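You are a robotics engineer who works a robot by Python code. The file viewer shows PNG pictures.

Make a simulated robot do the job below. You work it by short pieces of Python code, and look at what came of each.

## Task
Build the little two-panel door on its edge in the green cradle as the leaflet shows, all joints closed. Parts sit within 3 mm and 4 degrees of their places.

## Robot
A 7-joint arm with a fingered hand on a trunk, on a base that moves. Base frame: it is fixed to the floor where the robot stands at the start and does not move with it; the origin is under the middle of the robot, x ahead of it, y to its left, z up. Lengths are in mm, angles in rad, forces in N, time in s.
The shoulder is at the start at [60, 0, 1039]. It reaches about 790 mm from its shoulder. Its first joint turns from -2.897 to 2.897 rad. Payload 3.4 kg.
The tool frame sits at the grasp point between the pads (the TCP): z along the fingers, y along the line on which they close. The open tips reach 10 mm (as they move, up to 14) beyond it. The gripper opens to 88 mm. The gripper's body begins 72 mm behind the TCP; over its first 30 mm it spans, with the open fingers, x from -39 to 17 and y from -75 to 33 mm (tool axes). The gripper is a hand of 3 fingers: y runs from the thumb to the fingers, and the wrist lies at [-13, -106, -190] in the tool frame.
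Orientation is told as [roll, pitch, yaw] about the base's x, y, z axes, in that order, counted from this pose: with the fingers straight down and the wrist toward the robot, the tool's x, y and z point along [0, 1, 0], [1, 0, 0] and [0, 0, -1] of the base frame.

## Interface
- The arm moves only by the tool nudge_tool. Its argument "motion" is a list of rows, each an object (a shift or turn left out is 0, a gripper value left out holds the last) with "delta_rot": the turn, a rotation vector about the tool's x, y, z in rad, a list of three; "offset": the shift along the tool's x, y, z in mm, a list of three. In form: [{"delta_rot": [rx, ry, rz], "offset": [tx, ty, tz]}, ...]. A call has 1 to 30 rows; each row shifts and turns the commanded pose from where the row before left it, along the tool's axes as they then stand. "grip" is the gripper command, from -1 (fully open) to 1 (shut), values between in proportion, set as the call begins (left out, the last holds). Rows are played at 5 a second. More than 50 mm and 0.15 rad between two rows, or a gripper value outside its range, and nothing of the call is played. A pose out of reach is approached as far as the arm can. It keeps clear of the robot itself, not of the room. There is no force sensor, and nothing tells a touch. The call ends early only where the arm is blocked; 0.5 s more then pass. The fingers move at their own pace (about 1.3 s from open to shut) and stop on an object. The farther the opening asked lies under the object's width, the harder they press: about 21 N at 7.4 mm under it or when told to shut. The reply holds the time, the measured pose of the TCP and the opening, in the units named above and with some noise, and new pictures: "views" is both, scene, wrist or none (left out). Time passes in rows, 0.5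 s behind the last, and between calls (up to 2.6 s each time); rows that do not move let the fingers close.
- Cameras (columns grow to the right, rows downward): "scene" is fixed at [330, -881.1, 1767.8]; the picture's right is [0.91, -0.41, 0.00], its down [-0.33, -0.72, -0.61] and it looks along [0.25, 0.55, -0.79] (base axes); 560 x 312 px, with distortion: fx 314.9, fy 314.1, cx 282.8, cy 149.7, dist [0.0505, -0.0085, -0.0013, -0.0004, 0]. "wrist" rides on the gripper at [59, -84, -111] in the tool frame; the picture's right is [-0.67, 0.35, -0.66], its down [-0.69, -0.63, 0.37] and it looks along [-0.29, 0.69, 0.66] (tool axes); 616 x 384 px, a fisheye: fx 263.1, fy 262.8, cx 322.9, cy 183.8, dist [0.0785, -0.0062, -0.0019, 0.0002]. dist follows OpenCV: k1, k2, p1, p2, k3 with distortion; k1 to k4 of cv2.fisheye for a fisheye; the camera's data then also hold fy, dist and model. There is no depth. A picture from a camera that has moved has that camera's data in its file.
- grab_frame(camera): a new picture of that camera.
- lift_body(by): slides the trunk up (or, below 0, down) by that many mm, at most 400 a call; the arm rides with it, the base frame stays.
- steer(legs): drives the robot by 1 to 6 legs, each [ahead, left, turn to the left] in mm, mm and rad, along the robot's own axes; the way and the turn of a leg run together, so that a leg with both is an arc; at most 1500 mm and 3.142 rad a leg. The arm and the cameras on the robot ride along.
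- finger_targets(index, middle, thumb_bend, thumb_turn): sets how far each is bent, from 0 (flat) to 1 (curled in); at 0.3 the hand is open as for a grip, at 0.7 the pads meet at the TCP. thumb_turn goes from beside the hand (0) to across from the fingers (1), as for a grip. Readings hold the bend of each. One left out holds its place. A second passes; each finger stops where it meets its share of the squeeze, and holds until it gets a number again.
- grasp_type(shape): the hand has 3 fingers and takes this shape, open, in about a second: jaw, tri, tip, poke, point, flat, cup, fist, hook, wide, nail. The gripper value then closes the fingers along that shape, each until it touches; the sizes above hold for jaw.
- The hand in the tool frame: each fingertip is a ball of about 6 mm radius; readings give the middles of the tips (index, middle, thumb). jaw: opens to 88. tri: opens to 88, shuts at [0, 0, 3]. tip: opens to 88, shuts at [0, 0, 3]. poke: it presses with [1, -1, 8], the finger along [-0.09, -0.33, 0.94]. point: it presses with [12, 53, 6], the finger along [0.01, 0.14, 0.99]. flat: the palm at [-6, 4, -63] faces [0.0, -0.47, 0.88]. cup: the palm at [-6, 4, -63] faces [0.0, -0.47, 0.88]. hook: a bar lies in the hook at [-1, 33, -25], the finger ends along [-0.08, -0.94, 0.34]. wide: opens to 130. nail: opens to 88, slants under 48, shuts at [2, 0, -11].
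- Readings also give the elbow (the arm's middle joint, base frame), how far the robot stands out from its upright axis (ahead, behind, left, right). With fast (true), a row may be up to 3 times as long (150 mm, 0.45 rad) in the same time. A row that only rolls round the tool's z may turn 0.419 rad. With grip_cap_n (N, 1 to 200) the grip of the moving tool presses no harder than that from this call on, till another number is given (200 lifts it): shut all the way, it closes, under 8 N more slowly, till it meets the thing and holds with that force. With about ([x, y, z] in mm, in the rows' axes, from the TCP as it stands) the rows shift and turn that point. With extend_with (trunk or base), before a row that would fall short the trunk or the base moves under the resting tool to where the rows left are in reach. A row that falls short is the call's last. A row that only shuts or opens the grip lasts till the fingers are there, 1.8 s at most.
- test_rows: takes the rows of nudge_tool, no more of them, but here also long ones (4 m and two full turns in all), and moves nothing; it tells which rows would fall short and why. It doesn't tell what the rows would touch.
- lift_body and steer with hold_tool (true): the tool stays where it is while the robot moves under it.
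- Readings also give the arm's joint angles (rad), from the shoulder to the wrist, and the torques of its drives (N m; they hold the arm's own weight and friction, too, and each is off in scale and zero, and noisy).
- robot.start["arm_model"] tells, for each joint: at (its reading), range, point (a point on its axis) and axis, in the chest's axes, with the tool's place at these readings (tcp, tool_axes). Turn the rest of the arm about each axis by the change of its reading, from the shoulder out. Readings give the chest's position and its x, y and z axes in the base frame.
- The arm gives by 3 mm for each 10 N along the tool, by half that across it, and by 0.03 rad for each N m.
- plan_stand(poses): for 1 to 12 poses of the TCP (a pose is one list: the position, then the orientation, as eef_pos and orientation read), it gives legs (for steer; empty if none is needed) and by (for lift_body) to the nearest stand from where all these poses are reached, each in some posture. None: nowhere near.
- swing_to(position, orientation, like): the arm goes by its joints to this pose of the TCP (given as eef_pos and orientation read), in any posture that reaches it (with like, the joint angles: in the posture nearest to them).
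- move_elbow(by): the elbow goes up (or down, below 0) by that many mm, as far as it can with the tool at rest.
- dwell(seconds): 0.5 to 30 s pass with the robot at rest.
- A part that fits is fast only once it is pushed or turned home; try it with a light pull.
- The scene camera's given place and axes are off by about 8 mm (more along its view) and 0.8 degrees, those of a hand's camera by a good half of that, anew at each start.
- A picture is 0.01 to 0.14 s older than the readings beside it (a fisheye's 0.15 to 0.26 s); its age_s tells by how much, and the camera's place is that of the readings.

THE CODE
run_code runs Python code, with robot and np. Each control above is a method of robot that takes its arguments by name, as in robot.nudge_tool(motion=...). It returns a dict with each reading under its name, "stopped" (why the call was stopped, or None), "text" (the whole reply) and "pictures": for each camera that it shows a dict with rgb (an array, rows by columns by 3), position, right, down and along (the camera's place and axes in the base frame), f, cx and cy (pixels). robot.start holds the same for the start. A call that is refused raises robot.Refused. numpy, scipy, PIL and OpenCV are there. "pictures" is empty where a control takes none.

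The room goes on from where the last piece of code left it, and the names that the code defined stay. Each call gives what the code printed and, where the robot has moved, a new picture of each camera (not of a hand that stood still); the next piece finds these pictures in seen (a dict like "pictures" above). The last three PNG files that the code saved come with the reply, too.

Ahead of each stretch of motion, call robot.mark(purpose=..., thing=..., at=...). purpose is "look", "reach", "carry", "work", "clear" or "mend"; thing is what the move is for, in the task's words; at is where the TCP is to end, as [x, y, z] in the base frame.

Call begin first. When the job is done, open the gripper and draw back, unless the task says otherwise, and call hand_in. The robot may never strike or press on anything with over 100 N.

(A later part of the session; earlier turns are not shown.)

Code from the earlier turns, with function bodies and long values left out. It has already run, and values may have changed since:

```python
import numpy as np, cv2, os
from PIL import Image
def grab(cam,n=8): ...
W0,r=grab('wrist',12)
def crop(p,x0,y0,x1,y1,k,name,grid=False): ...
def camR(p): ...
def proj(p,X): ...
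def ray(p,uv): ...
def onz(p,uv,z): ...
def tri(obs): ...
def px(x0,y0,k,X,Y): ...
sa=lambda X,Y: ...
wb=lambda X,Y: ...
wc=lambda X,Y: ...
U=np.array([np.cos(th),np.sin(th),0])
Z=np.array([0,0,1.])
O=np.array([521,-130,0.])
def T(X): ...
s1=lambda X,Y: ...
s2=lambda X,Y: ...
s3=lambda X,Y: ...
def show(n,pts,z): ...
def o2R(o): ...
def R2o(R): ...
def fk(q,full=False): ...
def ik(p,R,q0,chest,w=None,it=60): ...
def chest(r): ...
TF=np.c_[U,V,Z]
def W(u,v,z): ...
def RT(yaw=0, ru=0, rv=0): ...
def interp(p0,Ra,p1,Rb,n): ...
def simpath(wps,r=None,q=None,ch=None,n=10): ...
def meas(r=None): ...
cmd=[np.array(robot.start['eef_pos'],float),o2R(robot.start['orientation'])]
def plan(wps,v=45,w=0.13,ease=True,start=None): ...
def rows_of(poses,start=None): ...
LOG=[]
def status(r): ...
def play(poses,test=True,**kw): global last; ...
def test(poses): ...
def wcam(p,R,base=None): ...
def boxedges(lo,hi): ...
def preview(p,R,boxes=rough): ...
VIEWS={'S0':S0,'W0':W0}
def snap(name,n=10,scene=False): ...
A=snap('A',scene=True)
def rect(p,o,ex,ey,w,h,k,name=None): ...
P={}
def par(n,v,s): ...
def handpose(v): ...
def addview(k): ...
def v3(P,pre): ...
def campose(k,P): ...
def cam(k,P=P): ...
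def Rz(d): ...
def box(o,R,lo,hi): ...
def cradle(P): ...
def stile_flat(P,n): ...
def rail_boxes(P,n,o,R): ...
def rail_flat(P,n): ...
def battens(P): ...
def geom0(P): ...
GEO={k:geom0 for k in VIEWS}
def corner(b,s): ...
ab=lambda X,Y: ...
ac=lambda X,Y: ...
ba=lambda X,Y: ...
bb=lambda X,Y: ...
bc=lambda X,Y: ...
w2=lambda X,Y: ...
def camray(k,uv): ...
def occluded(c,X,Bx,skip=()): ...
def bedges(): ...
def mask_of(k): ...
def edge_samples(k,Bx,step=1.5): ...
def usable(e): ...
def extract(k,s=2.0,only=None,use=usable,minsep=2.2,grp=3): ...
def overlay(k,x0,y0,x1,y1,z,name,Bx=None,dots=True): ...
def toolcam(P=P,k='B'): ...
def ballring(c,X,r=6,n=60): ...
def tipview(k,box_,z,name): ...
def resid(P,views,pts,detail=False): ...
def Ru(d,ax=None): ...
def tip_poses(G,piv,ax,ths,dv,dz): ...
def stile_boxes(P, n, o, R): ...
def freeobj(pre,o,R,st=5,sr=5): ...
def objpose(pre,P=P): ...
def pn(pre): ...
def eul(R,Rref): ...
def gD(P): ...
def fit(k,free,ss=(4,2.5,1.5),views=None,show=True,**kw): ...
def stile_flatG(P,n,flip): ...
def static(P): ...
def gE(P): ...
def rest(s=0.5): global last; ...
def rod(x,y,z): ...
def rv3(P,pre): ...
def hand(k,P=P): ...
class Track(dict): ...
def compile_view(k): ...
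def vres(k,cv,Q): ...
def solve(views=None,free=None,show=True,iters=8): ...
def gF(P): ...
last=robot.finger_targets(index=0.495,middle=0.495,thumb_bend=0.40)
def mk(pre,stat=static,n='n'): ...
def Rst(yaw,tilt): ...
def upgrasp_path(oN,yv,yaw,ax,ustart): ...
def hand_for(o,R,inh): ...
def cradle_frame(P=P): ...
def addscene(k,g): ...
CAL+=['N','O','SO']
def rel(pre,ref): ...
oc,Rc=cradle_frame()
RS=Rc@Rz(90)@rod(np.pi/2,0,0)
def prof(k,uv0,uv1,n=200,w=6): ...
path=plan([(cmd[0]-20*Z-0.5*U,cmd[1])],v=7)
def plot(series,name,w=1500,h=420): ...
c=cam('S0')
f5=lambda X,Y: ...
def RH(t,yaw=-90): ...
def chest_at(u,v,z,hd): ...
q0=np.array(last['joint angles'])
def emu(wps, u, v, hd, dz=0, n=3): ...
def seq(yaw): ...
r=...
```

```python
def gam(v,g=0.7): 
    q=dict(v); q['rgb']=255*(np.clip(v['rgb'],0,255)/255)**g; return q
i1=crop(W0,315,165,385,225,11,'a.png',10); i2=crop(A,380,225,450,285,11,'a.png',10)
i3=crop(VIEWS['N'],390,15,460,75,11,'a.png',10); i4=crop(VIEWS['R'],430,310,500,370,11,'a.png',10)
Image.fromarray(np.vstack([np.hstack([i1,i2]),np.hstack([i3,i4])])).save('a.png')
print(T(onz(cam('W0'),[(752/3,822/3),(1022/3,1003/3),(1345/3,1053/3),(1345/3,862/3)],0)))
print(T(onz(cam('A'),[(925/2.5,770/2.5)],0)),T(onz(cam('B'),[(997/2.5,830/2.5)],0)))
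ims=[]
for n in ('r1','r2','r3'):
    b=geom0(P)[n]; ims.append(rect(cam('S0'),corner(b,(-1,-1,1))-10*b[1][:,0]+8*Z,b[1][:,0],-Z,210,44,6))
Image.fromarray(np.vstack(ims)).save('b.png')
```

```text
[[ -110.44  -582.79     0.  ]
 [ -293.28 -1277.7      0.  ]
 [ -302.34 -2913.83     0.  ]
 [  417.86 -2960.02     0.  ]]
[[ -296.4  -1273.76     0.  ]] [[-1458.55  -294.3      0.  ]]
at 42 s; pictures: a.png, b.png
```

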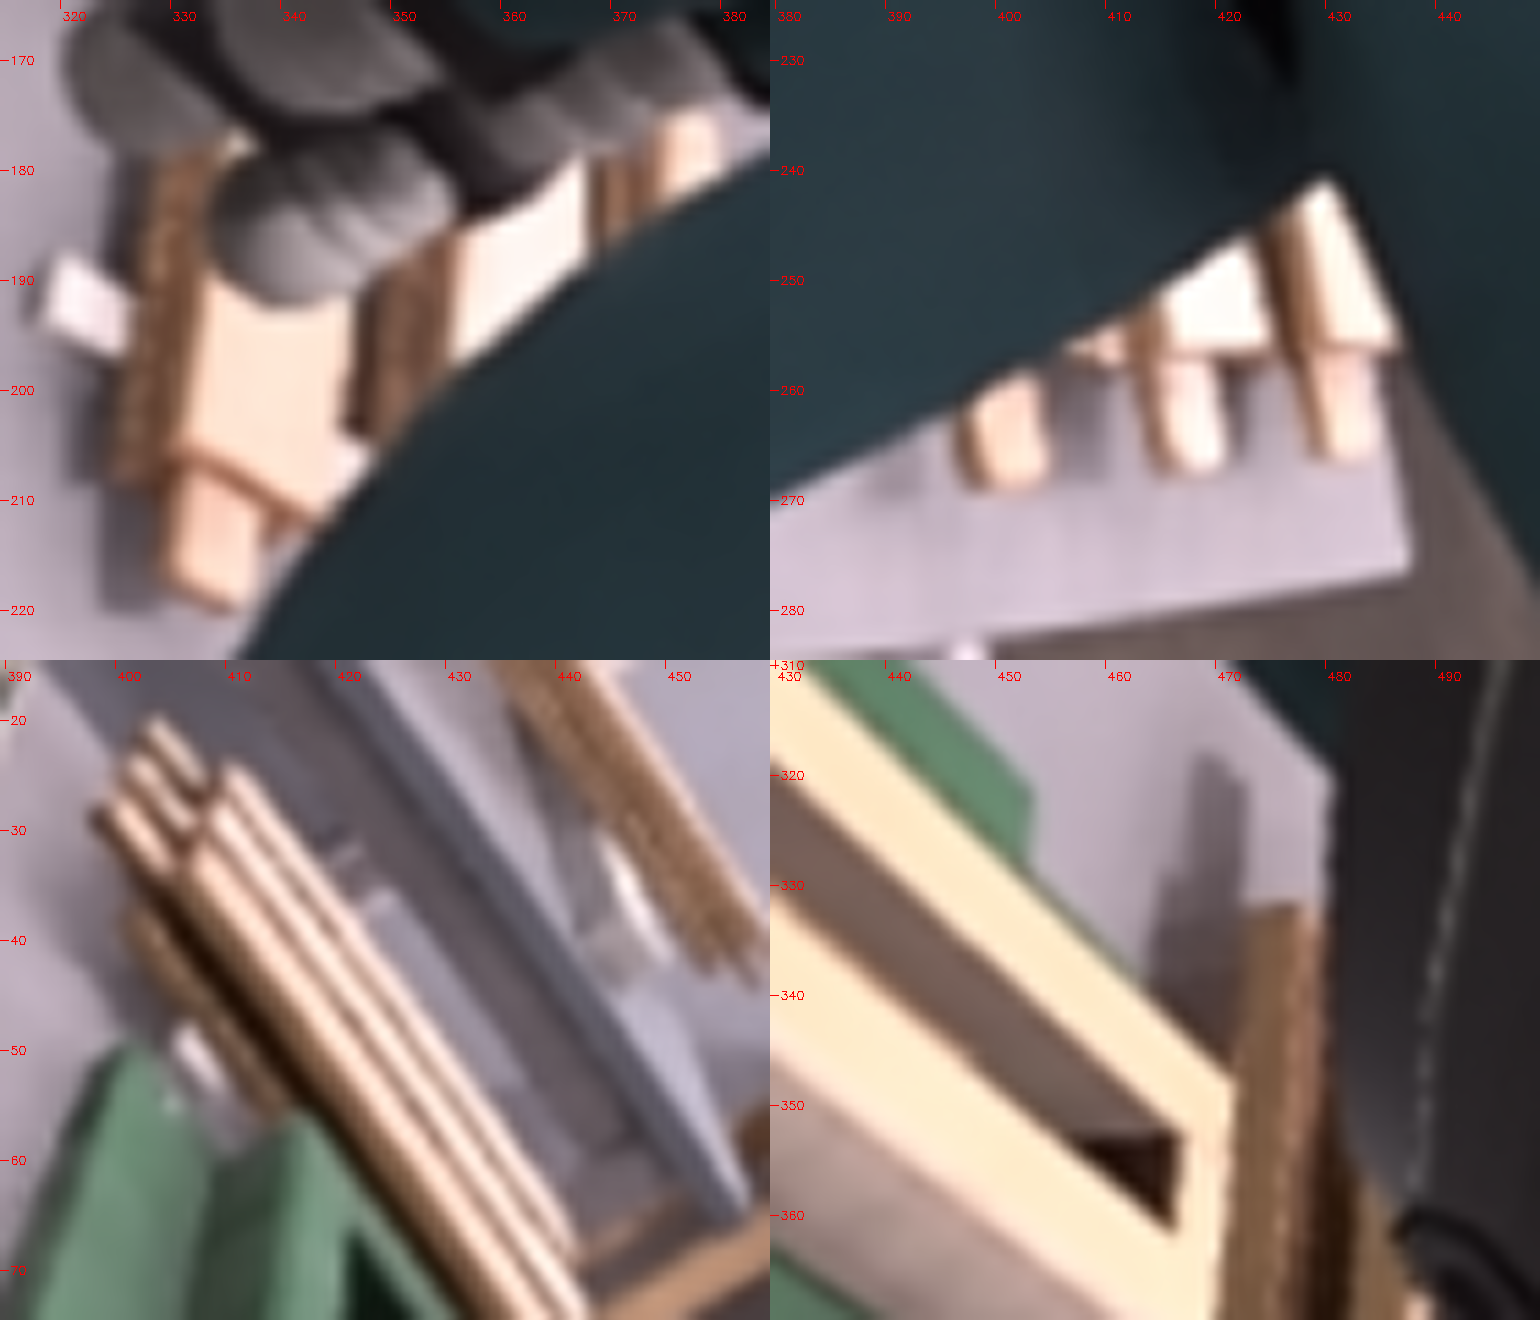

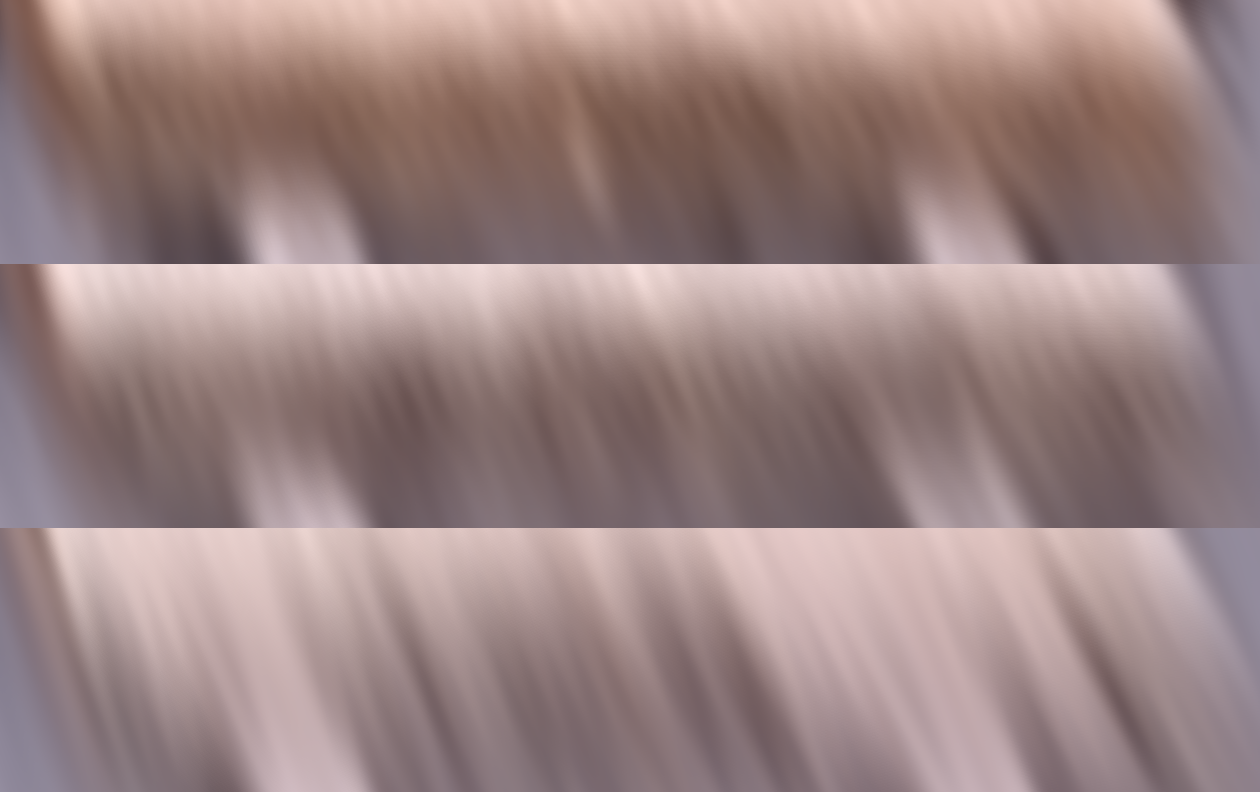

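```python
rr=[((-108,v-22,811),(80,v+22,838)) for v in (-376,-456,-536)]+[((u-4,-540,810),(u+4,-370,1020)) for u in (206,277)]+[((-16,-227,815),(10,212,860))]
def preview2(p,R,boxes=rr):
    c=wcam(p,R); im=np.full((384,616,3),200,np.uint8); im[mask_of('A')>0]=60
    for lo,hi in boxes:
        for a,b in boxedges(lo,hi):
            X=O+(a+np.outer(np.linspace(0,1,20),b-a))@TF.T
            ok=((X-c['position'])@c['along'])>-20
            if ok.sum()>1: cv2.polylines(im,[proj(c,X[ok]).round().astype(np.int32)],False,(255,0,0),1)
    return im
ims=[preview2(W(-10,0,930),RT(0)),preview2(W(-20,-200,960),RT(0)),preview2(W(-30,-330,960),RT(0)),preview2(W(-40,-400,960),RT(20)),preview2(W(-40,-540,960),RT(20)),preview2(W(-14,-536,900),RT(90))]
Image.fromarray(np.vstack([np.hstack(ims[:2]),np.hstack(ims[2:4]),np.hstack(ims[4:])])).save('a.png')
```

```text
at 42 s; pictures: a.png
```

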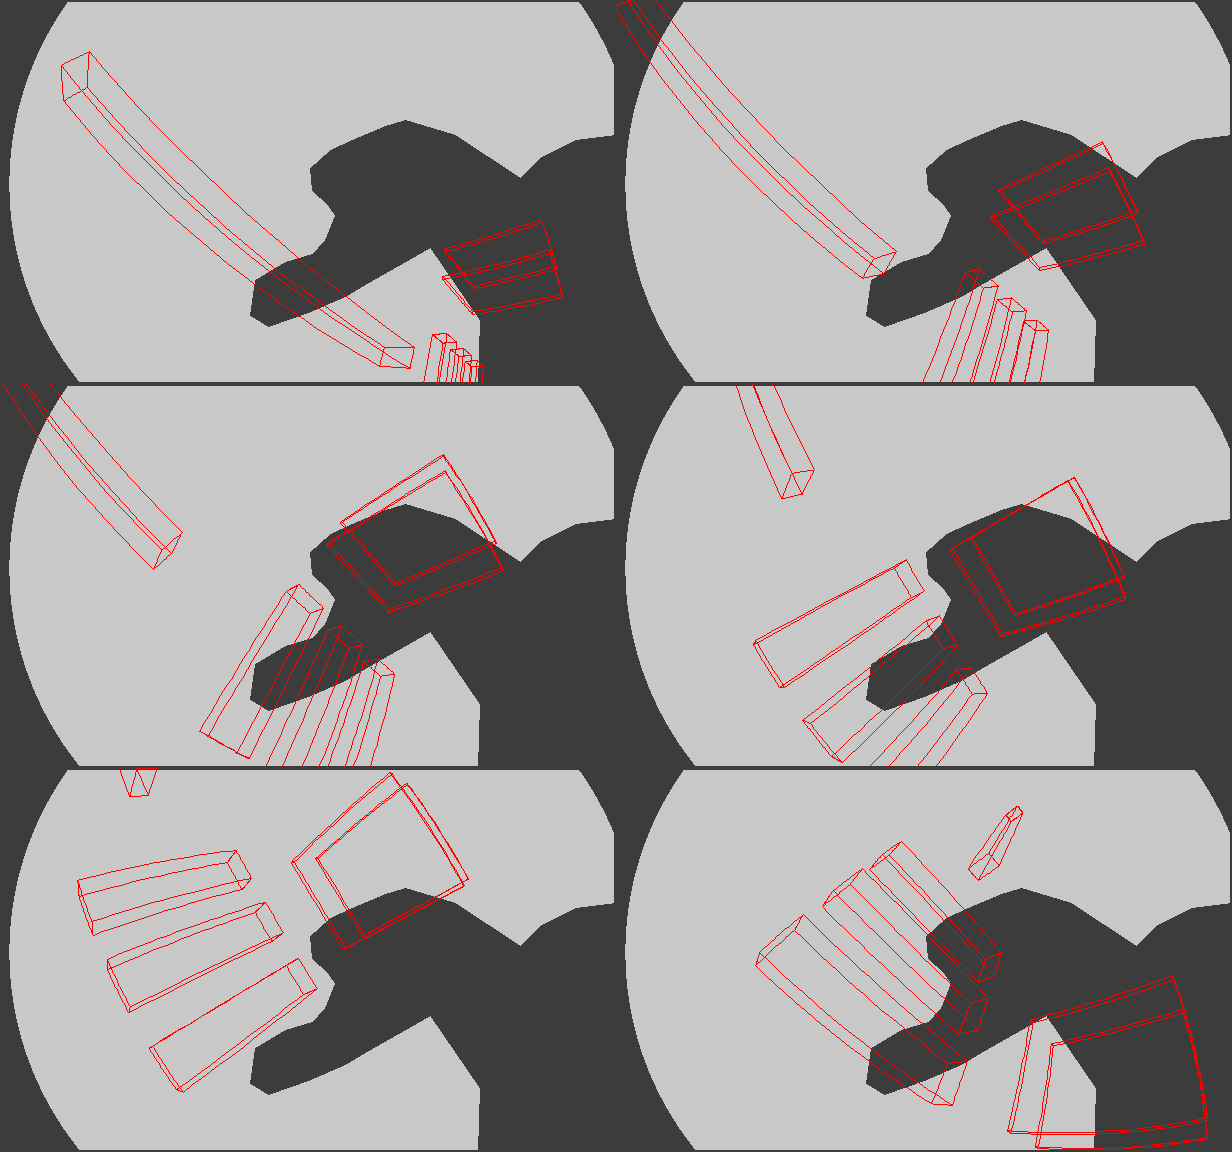

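```python
robot.mark(purpose='clear',thing='bottom stile',at=list(W(0,15,950)))
c0,Rc_=cmd[0].copy(),cmd[1].copy()
path=[(c0,Rc_)]+plan([(c0+35*Z,Rc_),(W(0,15,950),RT(0))],v=35)
r=play(path,grip=-0.32); rest()
T1=snap('T',scene=True); addview('T')
freeobj('Bs_',oc+Z*P['sW']/2,RS,(1,0.2,1),(0.3,0.3,0.05))
def static2(P):
    B=static(P); B.update(stile_boxes(P,'n',*objpose('Bs_',P))); return B
def gT(P):
    B=static2(P)
    for n in ('r1','r2','r3'): B.update(rail_flat(P,n))
    return B
GEO['T']=gT; addscene('ST',gT)
det=fit('T',pn('T_')+pn('Bs_'),views=['T','ST'],ss=(3,2,1.5))
overlay('T',0,0,616,384,2.5,'a.png',dots=False)
o,R=objpose('Bs_'); rect(cam('T'),o+R@np.array([230,P['sW']/2,-22]),-R[:,0],R[:,2],460,44,3.4,'b.png')
```

```text
t 45.2 stopped None tcp(T) [  0.24  16.5  952.  ] err(T) [0.24 1.5  2.  ] rot err deg [-0.11  0.23  0.03] width 57.6 bend [0.44, 0.44, 0.44, 0.99]
  q [1.471, 0.934, 1.484, 1.822, -0.935, 0.712, -0.045] tq [-0.59, -6.61, 4.38, -3.54, 0.14, -0.35, -0.1] elbow [-412.   42. 1189.] chest [0.9, -0.7, 1037.8] tips [[5.4, 35.0, 3.8], [-9.1, 35.0, 2.8], [-0.2, -36.3, 3.2]]
t 45.7 stopped None tcp(T) [  0.34  16.47 951.8 ] err(T) [0.34 1.47 1.8 ] rot err deg [-0.11  0.23  0.03] width 57.6 bend [0.44, 0.44, 0.44, 0.99]
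  q [1.47, 0.935, 1.484, 1.822, -0.935, 0.712, -0.045] tq [-0.17, -6.86, 4.5, -3.28, 0.07, -0.43, -0.08] elbow [-412.   42. 1189.] chest [0.9, -0.7, 1037.9] tips [[5.4, 35.0, 3.8], [-9.1, 35.0, 2.8], [-0.2, -36.3, 3.2]]
cost 54.7 n 864: T_tx 1.03±0.20; T_ty -1.37±0.20; T_tz 0.46±0.12; T_rx 0.24±0.04; T_ry 0.22±0.09; T_rz 0.13±0.02; Bs_tx 0.04±0.23; Bs_ty -0.06±0.15; Bs_tz -0.04±0.13; Bs_rx -0.16±0.22; Bs_ry 0.02±0.04; Bs_rz 0.01±0.05
at 46 s; pictures: scene, wrist, a.png, b.png
```

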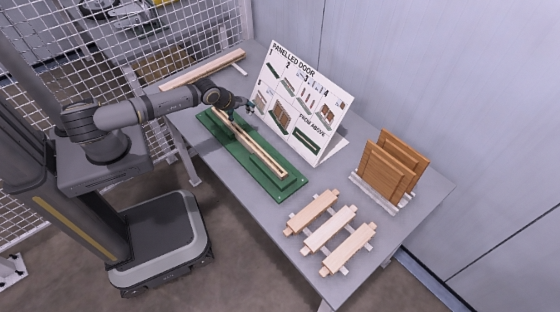

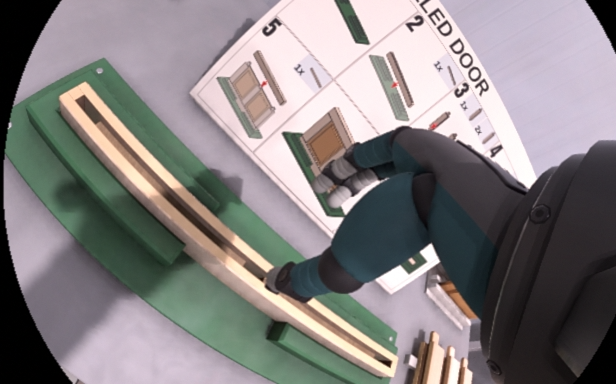

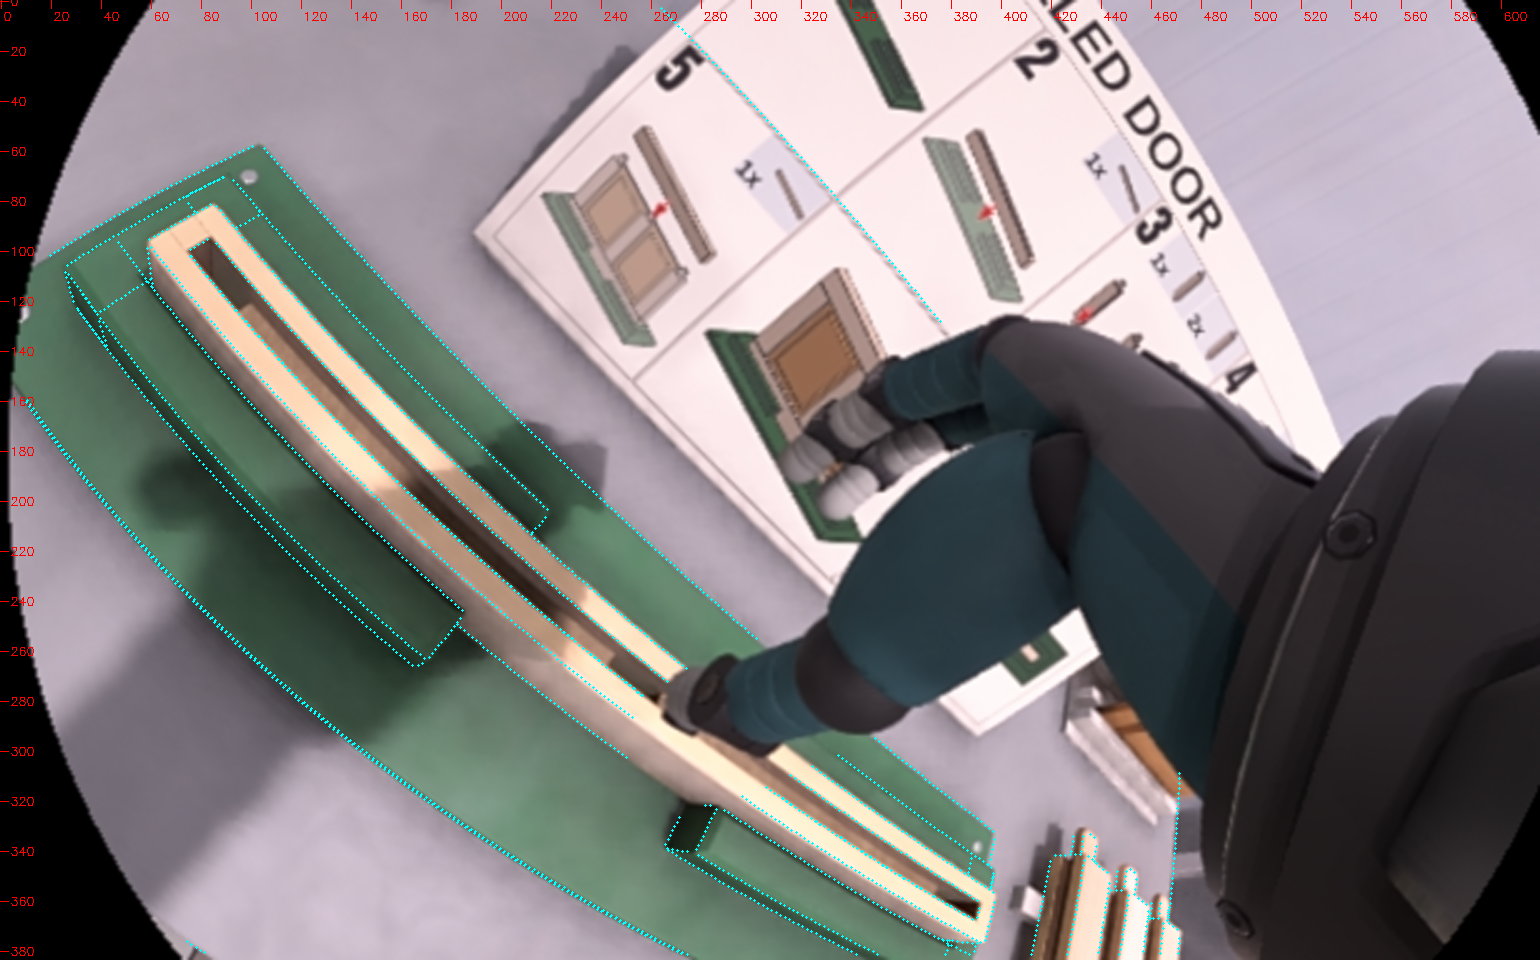

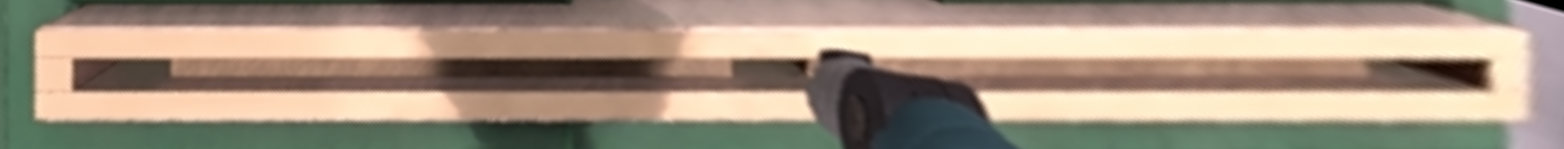

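```python
CAL+=['T','ST']; det=solve(CAL,show=False)
def drive(legs,**kw):
    global last
    p0,R0_=meas(); dp=R0_.T@(cmd[0]-p0); dR=R0_.T@cmd[1]
    last=robot.steer(legs=legs,**kw); LOG.append(last)
    p,R=meas(); cmd[0]=p+R@dp; cmd[1]=R@dR
    status(last); print('  base',last['robot x, y, heading'],'T',T(last['chest position'])[0],last['chest axes'][0])
robot.mark(purpose='reach',thing='rail',at=list(W(-14,-536,828)))
drive([[43,-220,0]]); rest()
U1=snap('U',scene=True); addview('U'); GEO['U']=gT
overlay('U',200,200,490,384,5.2,'a.png',dots=False); crop(gam(U1,0.8),290,250,450,384,9,'b.png',10)
```

```text
t 47.7 stopped None tcp(T) [ -15.23 -199.96  952.1 ] err(T) [0.32 1.47 1.8 ] rot err deg [-0.12  0.23  0.03] width 57.6 bend [0.44, 0.44, 0.44, 0.99]
  q [1.47, 0.935, 1.484, 1.822, -0.935, 0.712, -0.045] tq [-0.2, -6.98, 4.56, -3.38, 0.09, -0.42, -0.07] elbow [-426. -180. 1191.] chest [44.9, -216.2, 1037.8] tips [[5.4, 35.0, 3.8], [-9.1, 35.0, 2.8], [-0.2, -36.3, 3.2]]
  base [40.2, -216.7, 0.015] T [-481.16   50.89 1037.8 ] [0.9999, 0.0104, 0.0003]
t 48.2 stopped None tcp(T) [ -15.27 -199.74  952.2 ] err(T) [0.28 1.69 1.9 ] rot err deg [-0.17  0.23  0.03] width 57.6 bend [0.44, 0.44, 0.44, 0.99]
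  q [1.47, 0.935, 1.484, 1.822, -0.937, 0.712, -0.045] tq [-0.12, -7.1, 4.5, -3.26, 0.09, -0.41, -0.07] elbow [-426. -180. 1191.] chest [44.9, -215.9, 1037.8] tips [[5.4, 35.0, 3.8], [-9.1, 35.0, 2.8], [-0.2, -36.3, 3.2]]
at 48 s; pictures: scene, wrist, a.png, b.png
```

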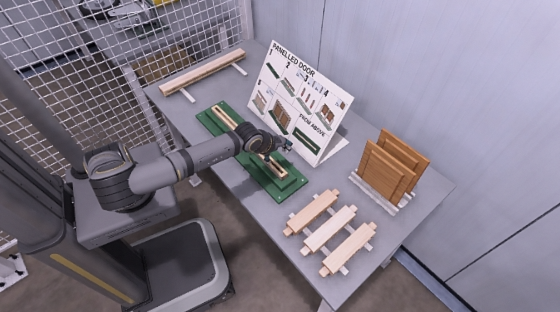

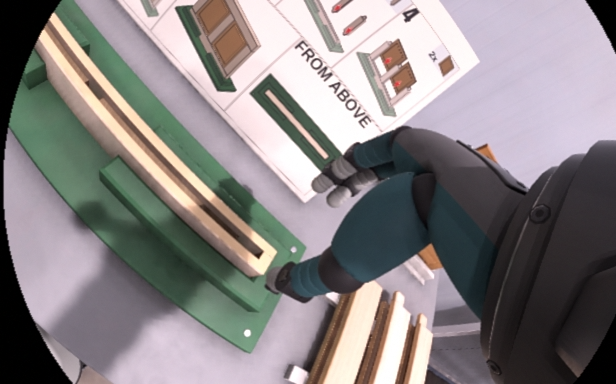

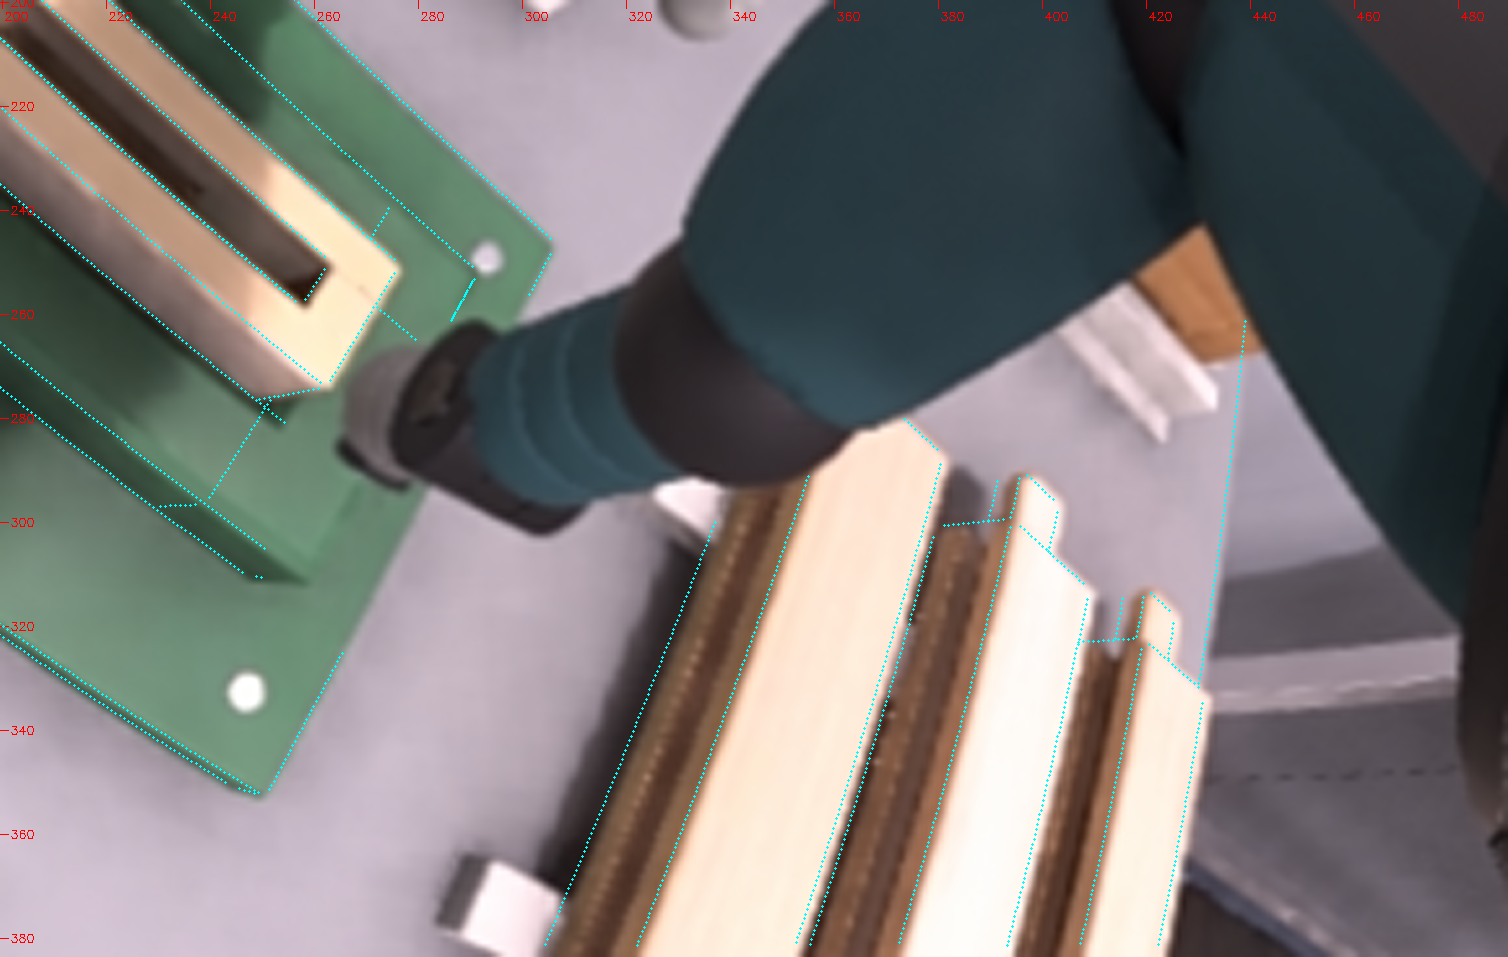

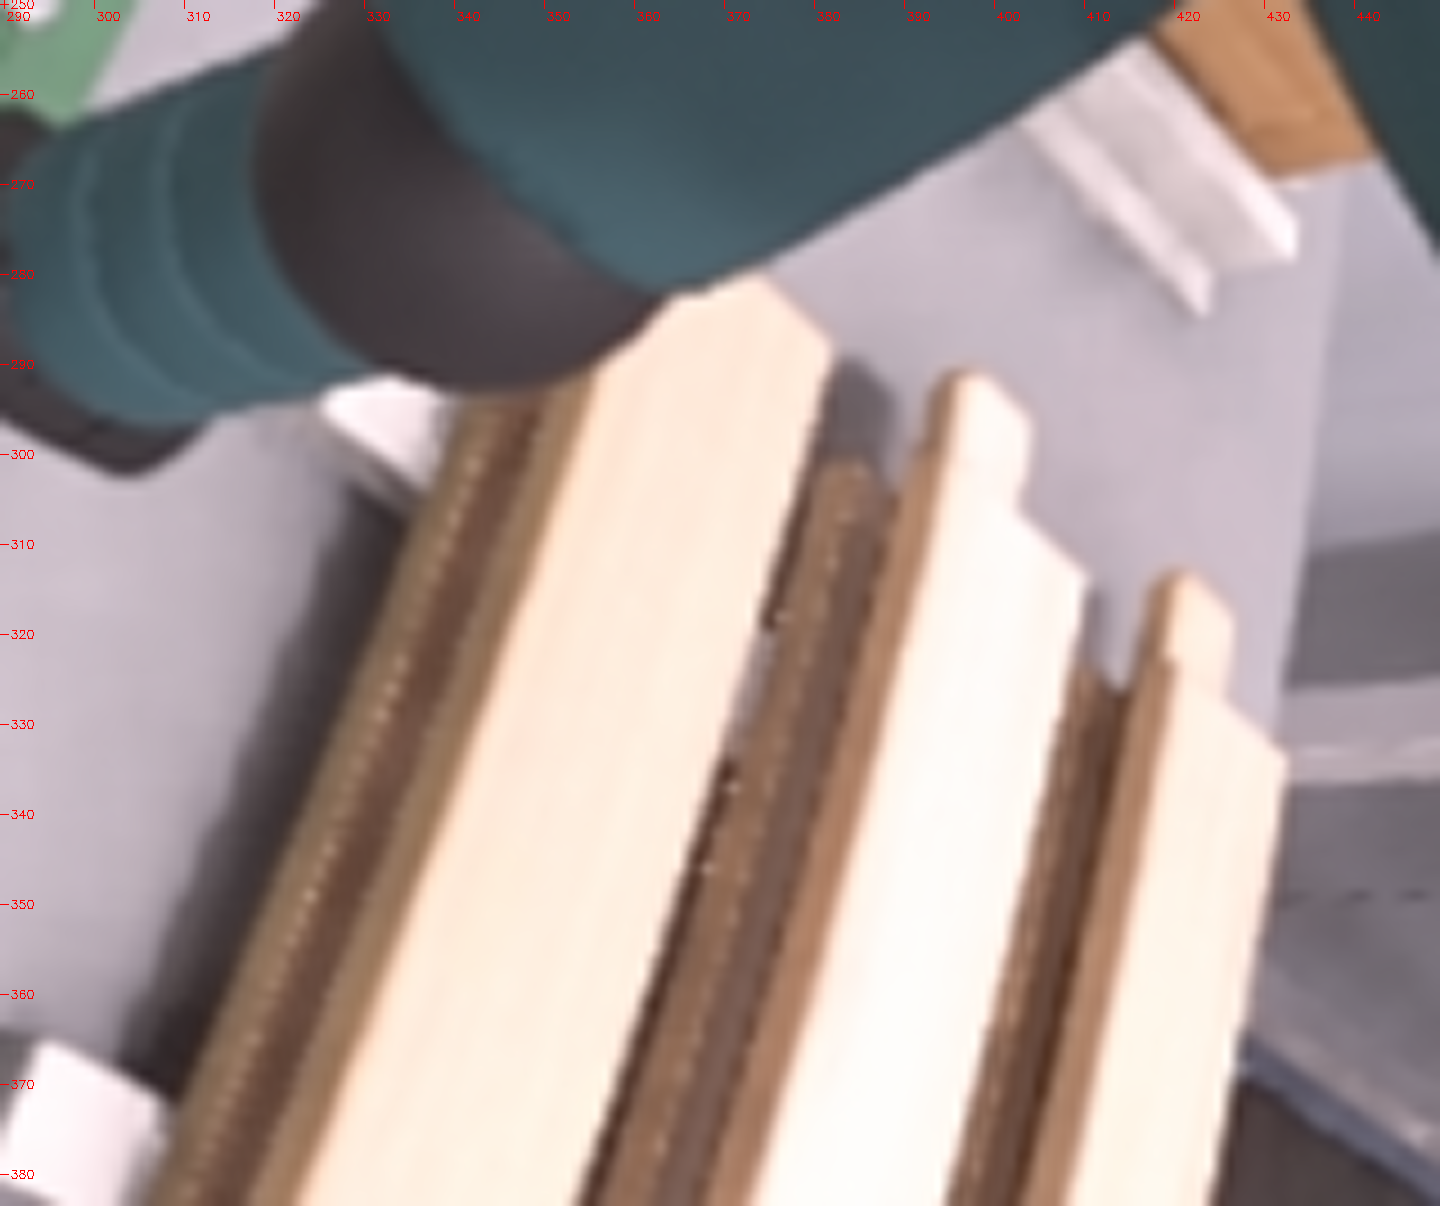

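```python
det=fit('U',pn('U_'),ss=(3,2,1.5),show=False); CAL.append('U'); det=solve(CAL,show=False)
drive([[70,-392,0]])
G3=(W(P['r3u'],P['r3v'],P['zt']+P['bh']+P['sT']/2+3.2),RT(90+P['r3yaw']))
pre=(G3[0]+55*Z,G3[1])
path=plan([(W(-30,-565,935),RT(50)),pre]); test(path+[G3])
```

```text
t 50.9 stopped None tcp(T) [ -53.8  -593.35  951.4 ] err(T) [0.28 1.69 1.9 ] rot err deg [-0.17  0.23  0.03] width 57.6 bend [0.44, 0.44, 0.44, 0.99]
  q [1.47, 0.935, 1.484, 1.822, -0.937, 0.712, -0.045] tq [-0.15, -7.22, 4.5, -3.23, 0.09, -0.42, -0.06] elbow [-465. -572. 1189.] chest [116.9, -604.6, 1039.3] tips [[5.4, 35.0, 3.8], [-9.1, 35.0, 2.8], [-0.2, -36.3, 3.2]]
  base [116.1, -602.6, 0.011] T [-521.06 -342.11 1039.3 ] [1.0, 0.0089, 0.0003]
15 rows: every row is in reach
fingertips at the last pose, as now bent (base frame): [[643.0, -616.0, 826.0], [656.0, -612.0, 827.0], [667.0, -683.0, 827.0]]
at 51 s; pictures: scene, wrist
```

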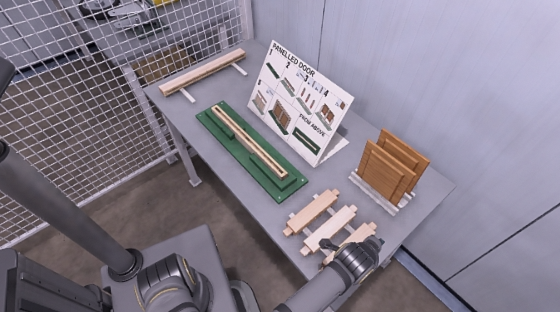

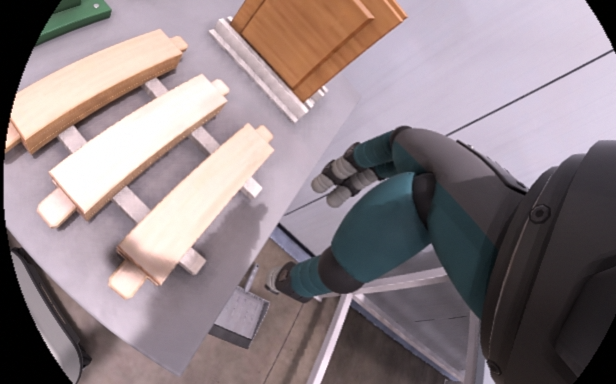

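```python
rest()
V1=snap('V',scene=True); addview('V'); GEO['V']=gT; addscene('SV',gT)
det=fit('V',pn('V_')+[n for n in P if n[0]=='r'],ss=(4,2,1.5),show=False)
crop(V1,0,20,290,310,4.6,'a.png',20); overlay('V',0,20,290,310,4.6,'b.png'); crop(V1,200,0,420,130,7,'c.png',10)
```

```text
t 51.4 stopped None tcp(T) [ -53.74 -593.16  951.5 ] err(T) [0.33 1.88 2.  ] rot err deg [-0.17  0.23  0.03] width 57.6 bend [0.44, 0.44, 0.44, 0.99]
  q [1.47, 0.935, 1.484, 1.822, -0.937, 0.712, -0.045] tq [-0.11, -7.05, 4.43, -3.2, 0.09, -0.43, -0.08] elbow [-465. -571. 1192.] chest [116.9, -604.3, 1039.3] tips [[5.4, 35.0, 3.8], [-9.1, 35.0, 2.8], [-0.2, -36.3, 3.2]]
at 51 s; pictures: scene, wrist, a.png, b.png, c.png
```

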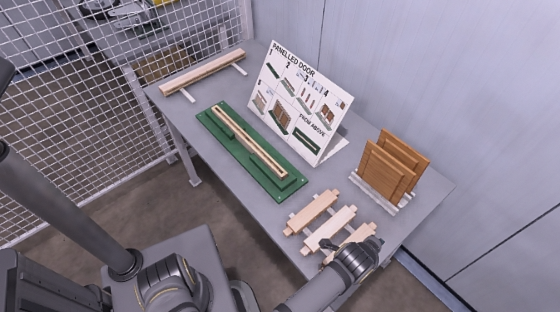

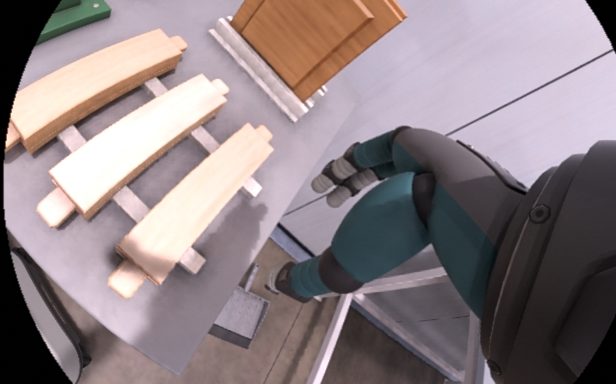

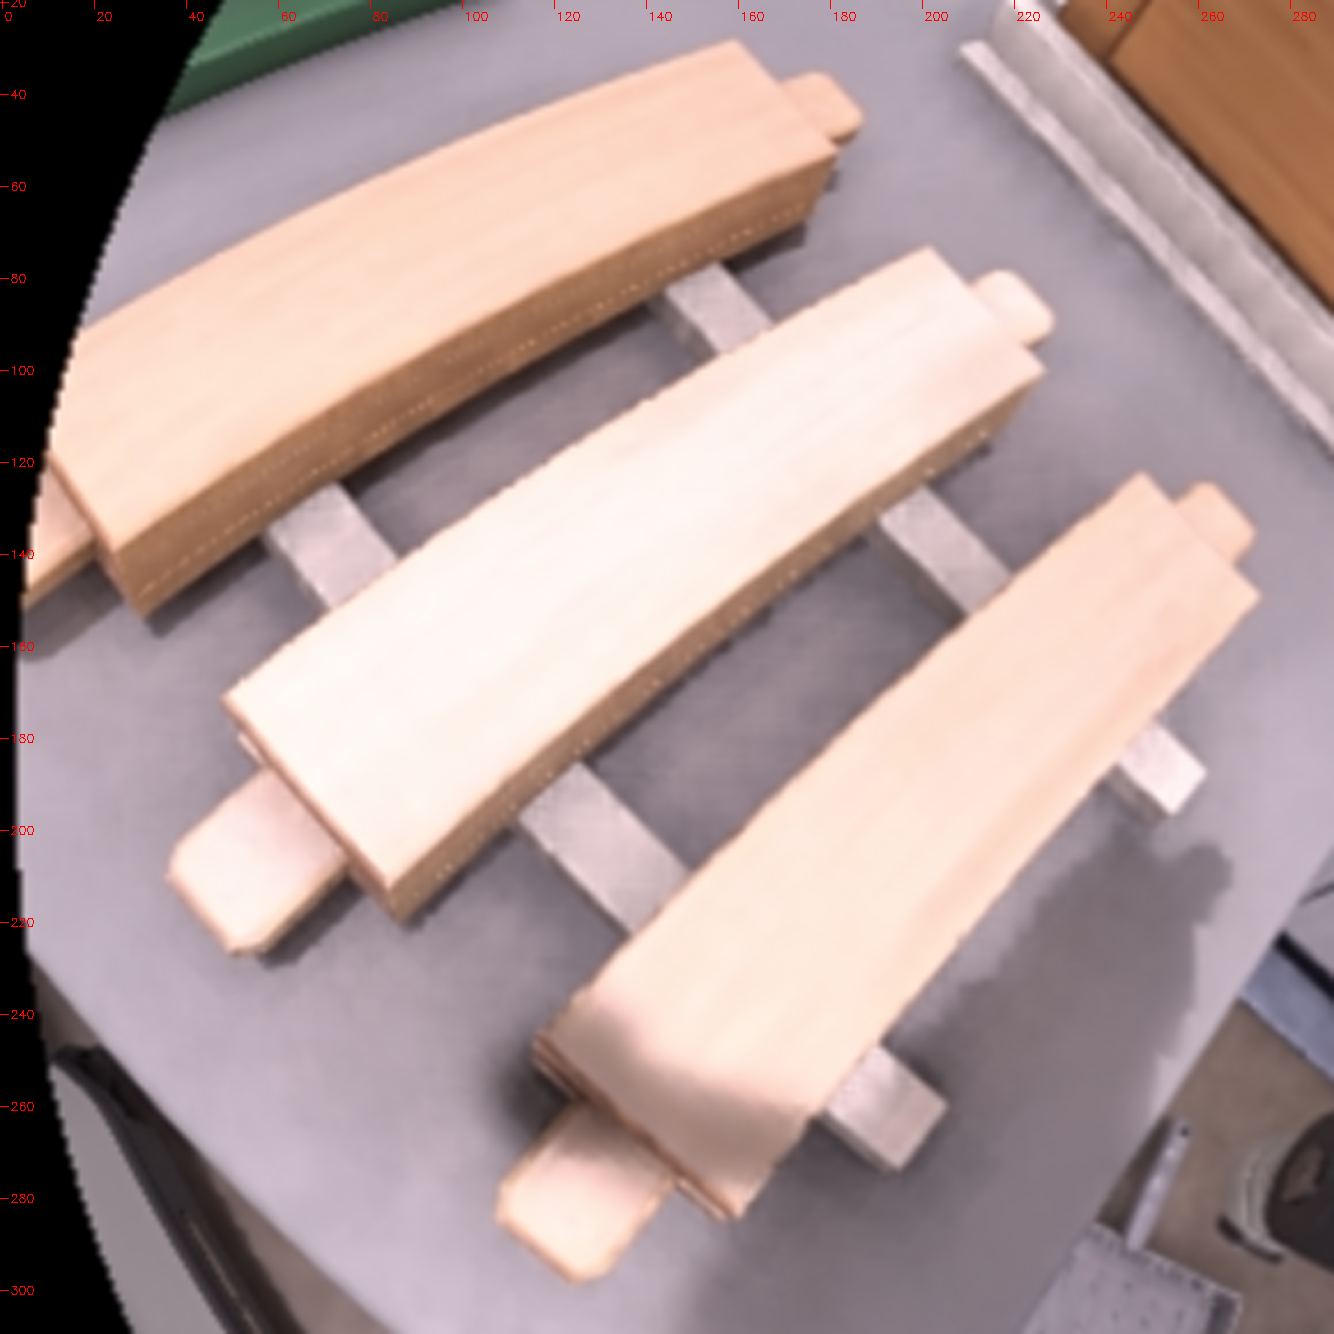

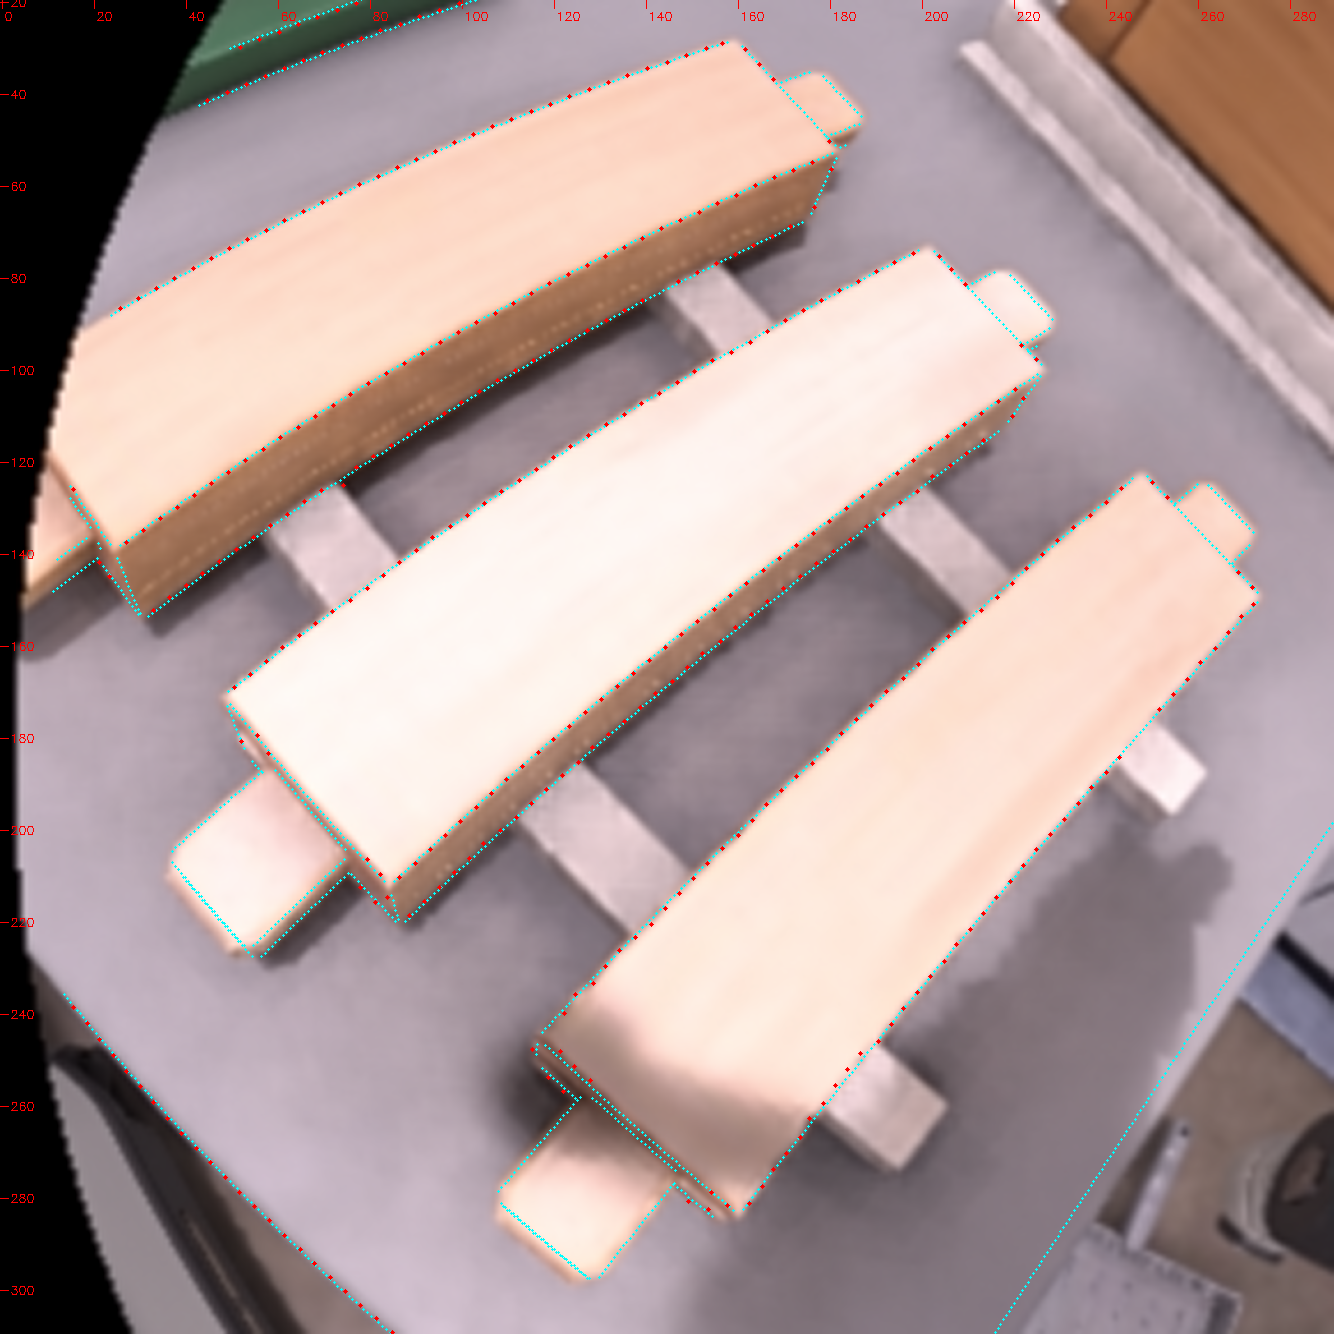

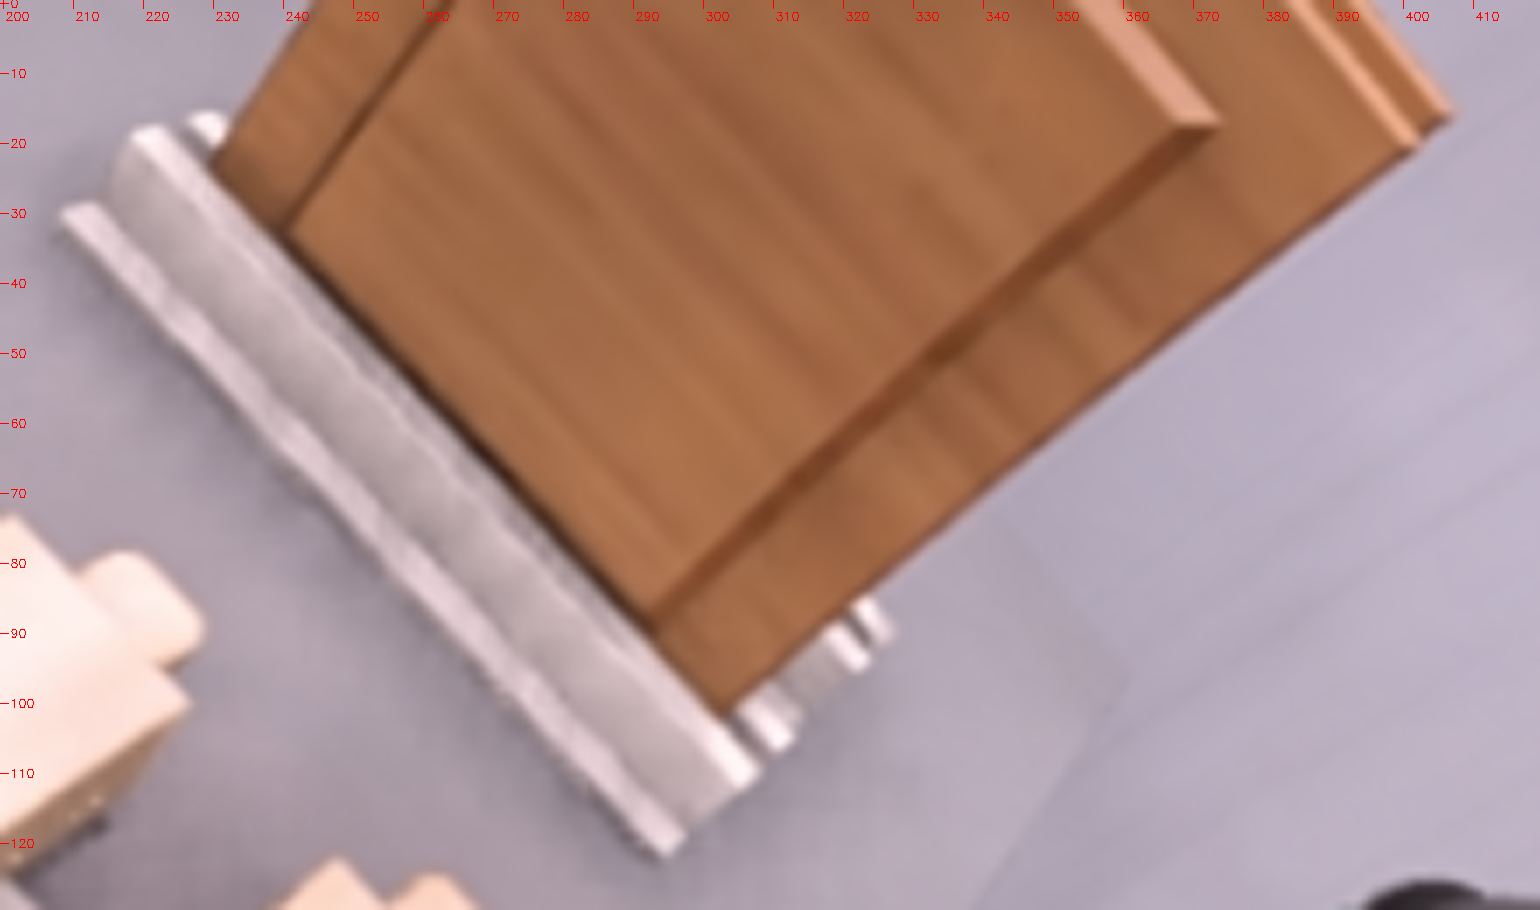

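```python
CAL+=['V','SV']; det=solve(CAL)
G3=(W(P['r3u'],P['r3v'],P['zt']+P['bh']+P['sT']/2+3.2),RT(90+P['r3yaw']))
pre=(G3[0]+36*Z,G3[1])
robot.mark(purpose='reach',thing='middle rail',at=list(G3[0]))
path=plan([(W(-30,-565,925),RT(50)),pre])
r=play(path); rest()
X1=snap('X'); addview('X'); GEO['X']=gT
det=fit('X',pn('X_'),ss=(4,2,1.5))
overlay('X',0,0,616,384,2.5,'a.png',dots=False)
```

```text
Traceback (most recent call last):
  File "code56", line 2, in <module>
    CAL+=['V','SV']; det=solve(CAL)
                         ~~~~~^^^^^
  File "code29", line 47, in solve
    Q=Track(P); Q.used=set(); vres(k,CV[k],Q); dep[k]=Q.used
                              ~~~~^^^^^^^^^^^
  File "code29", line 35, in vres
    o=np.array([Bx[n][0] for n in cv['names']])-c; RH=np.array([Bx[n][1]*Bx[n][2] for n in cv['names']])
      ~~~~~~~~~~~~~~~~~~~~~~~~~~~~~~~~~~~~~~~~~^~
ValueError: operands could not be broadcast together with shapes (0,) (3,)
at 51 s; pictures: none, as the robot has not moved
```

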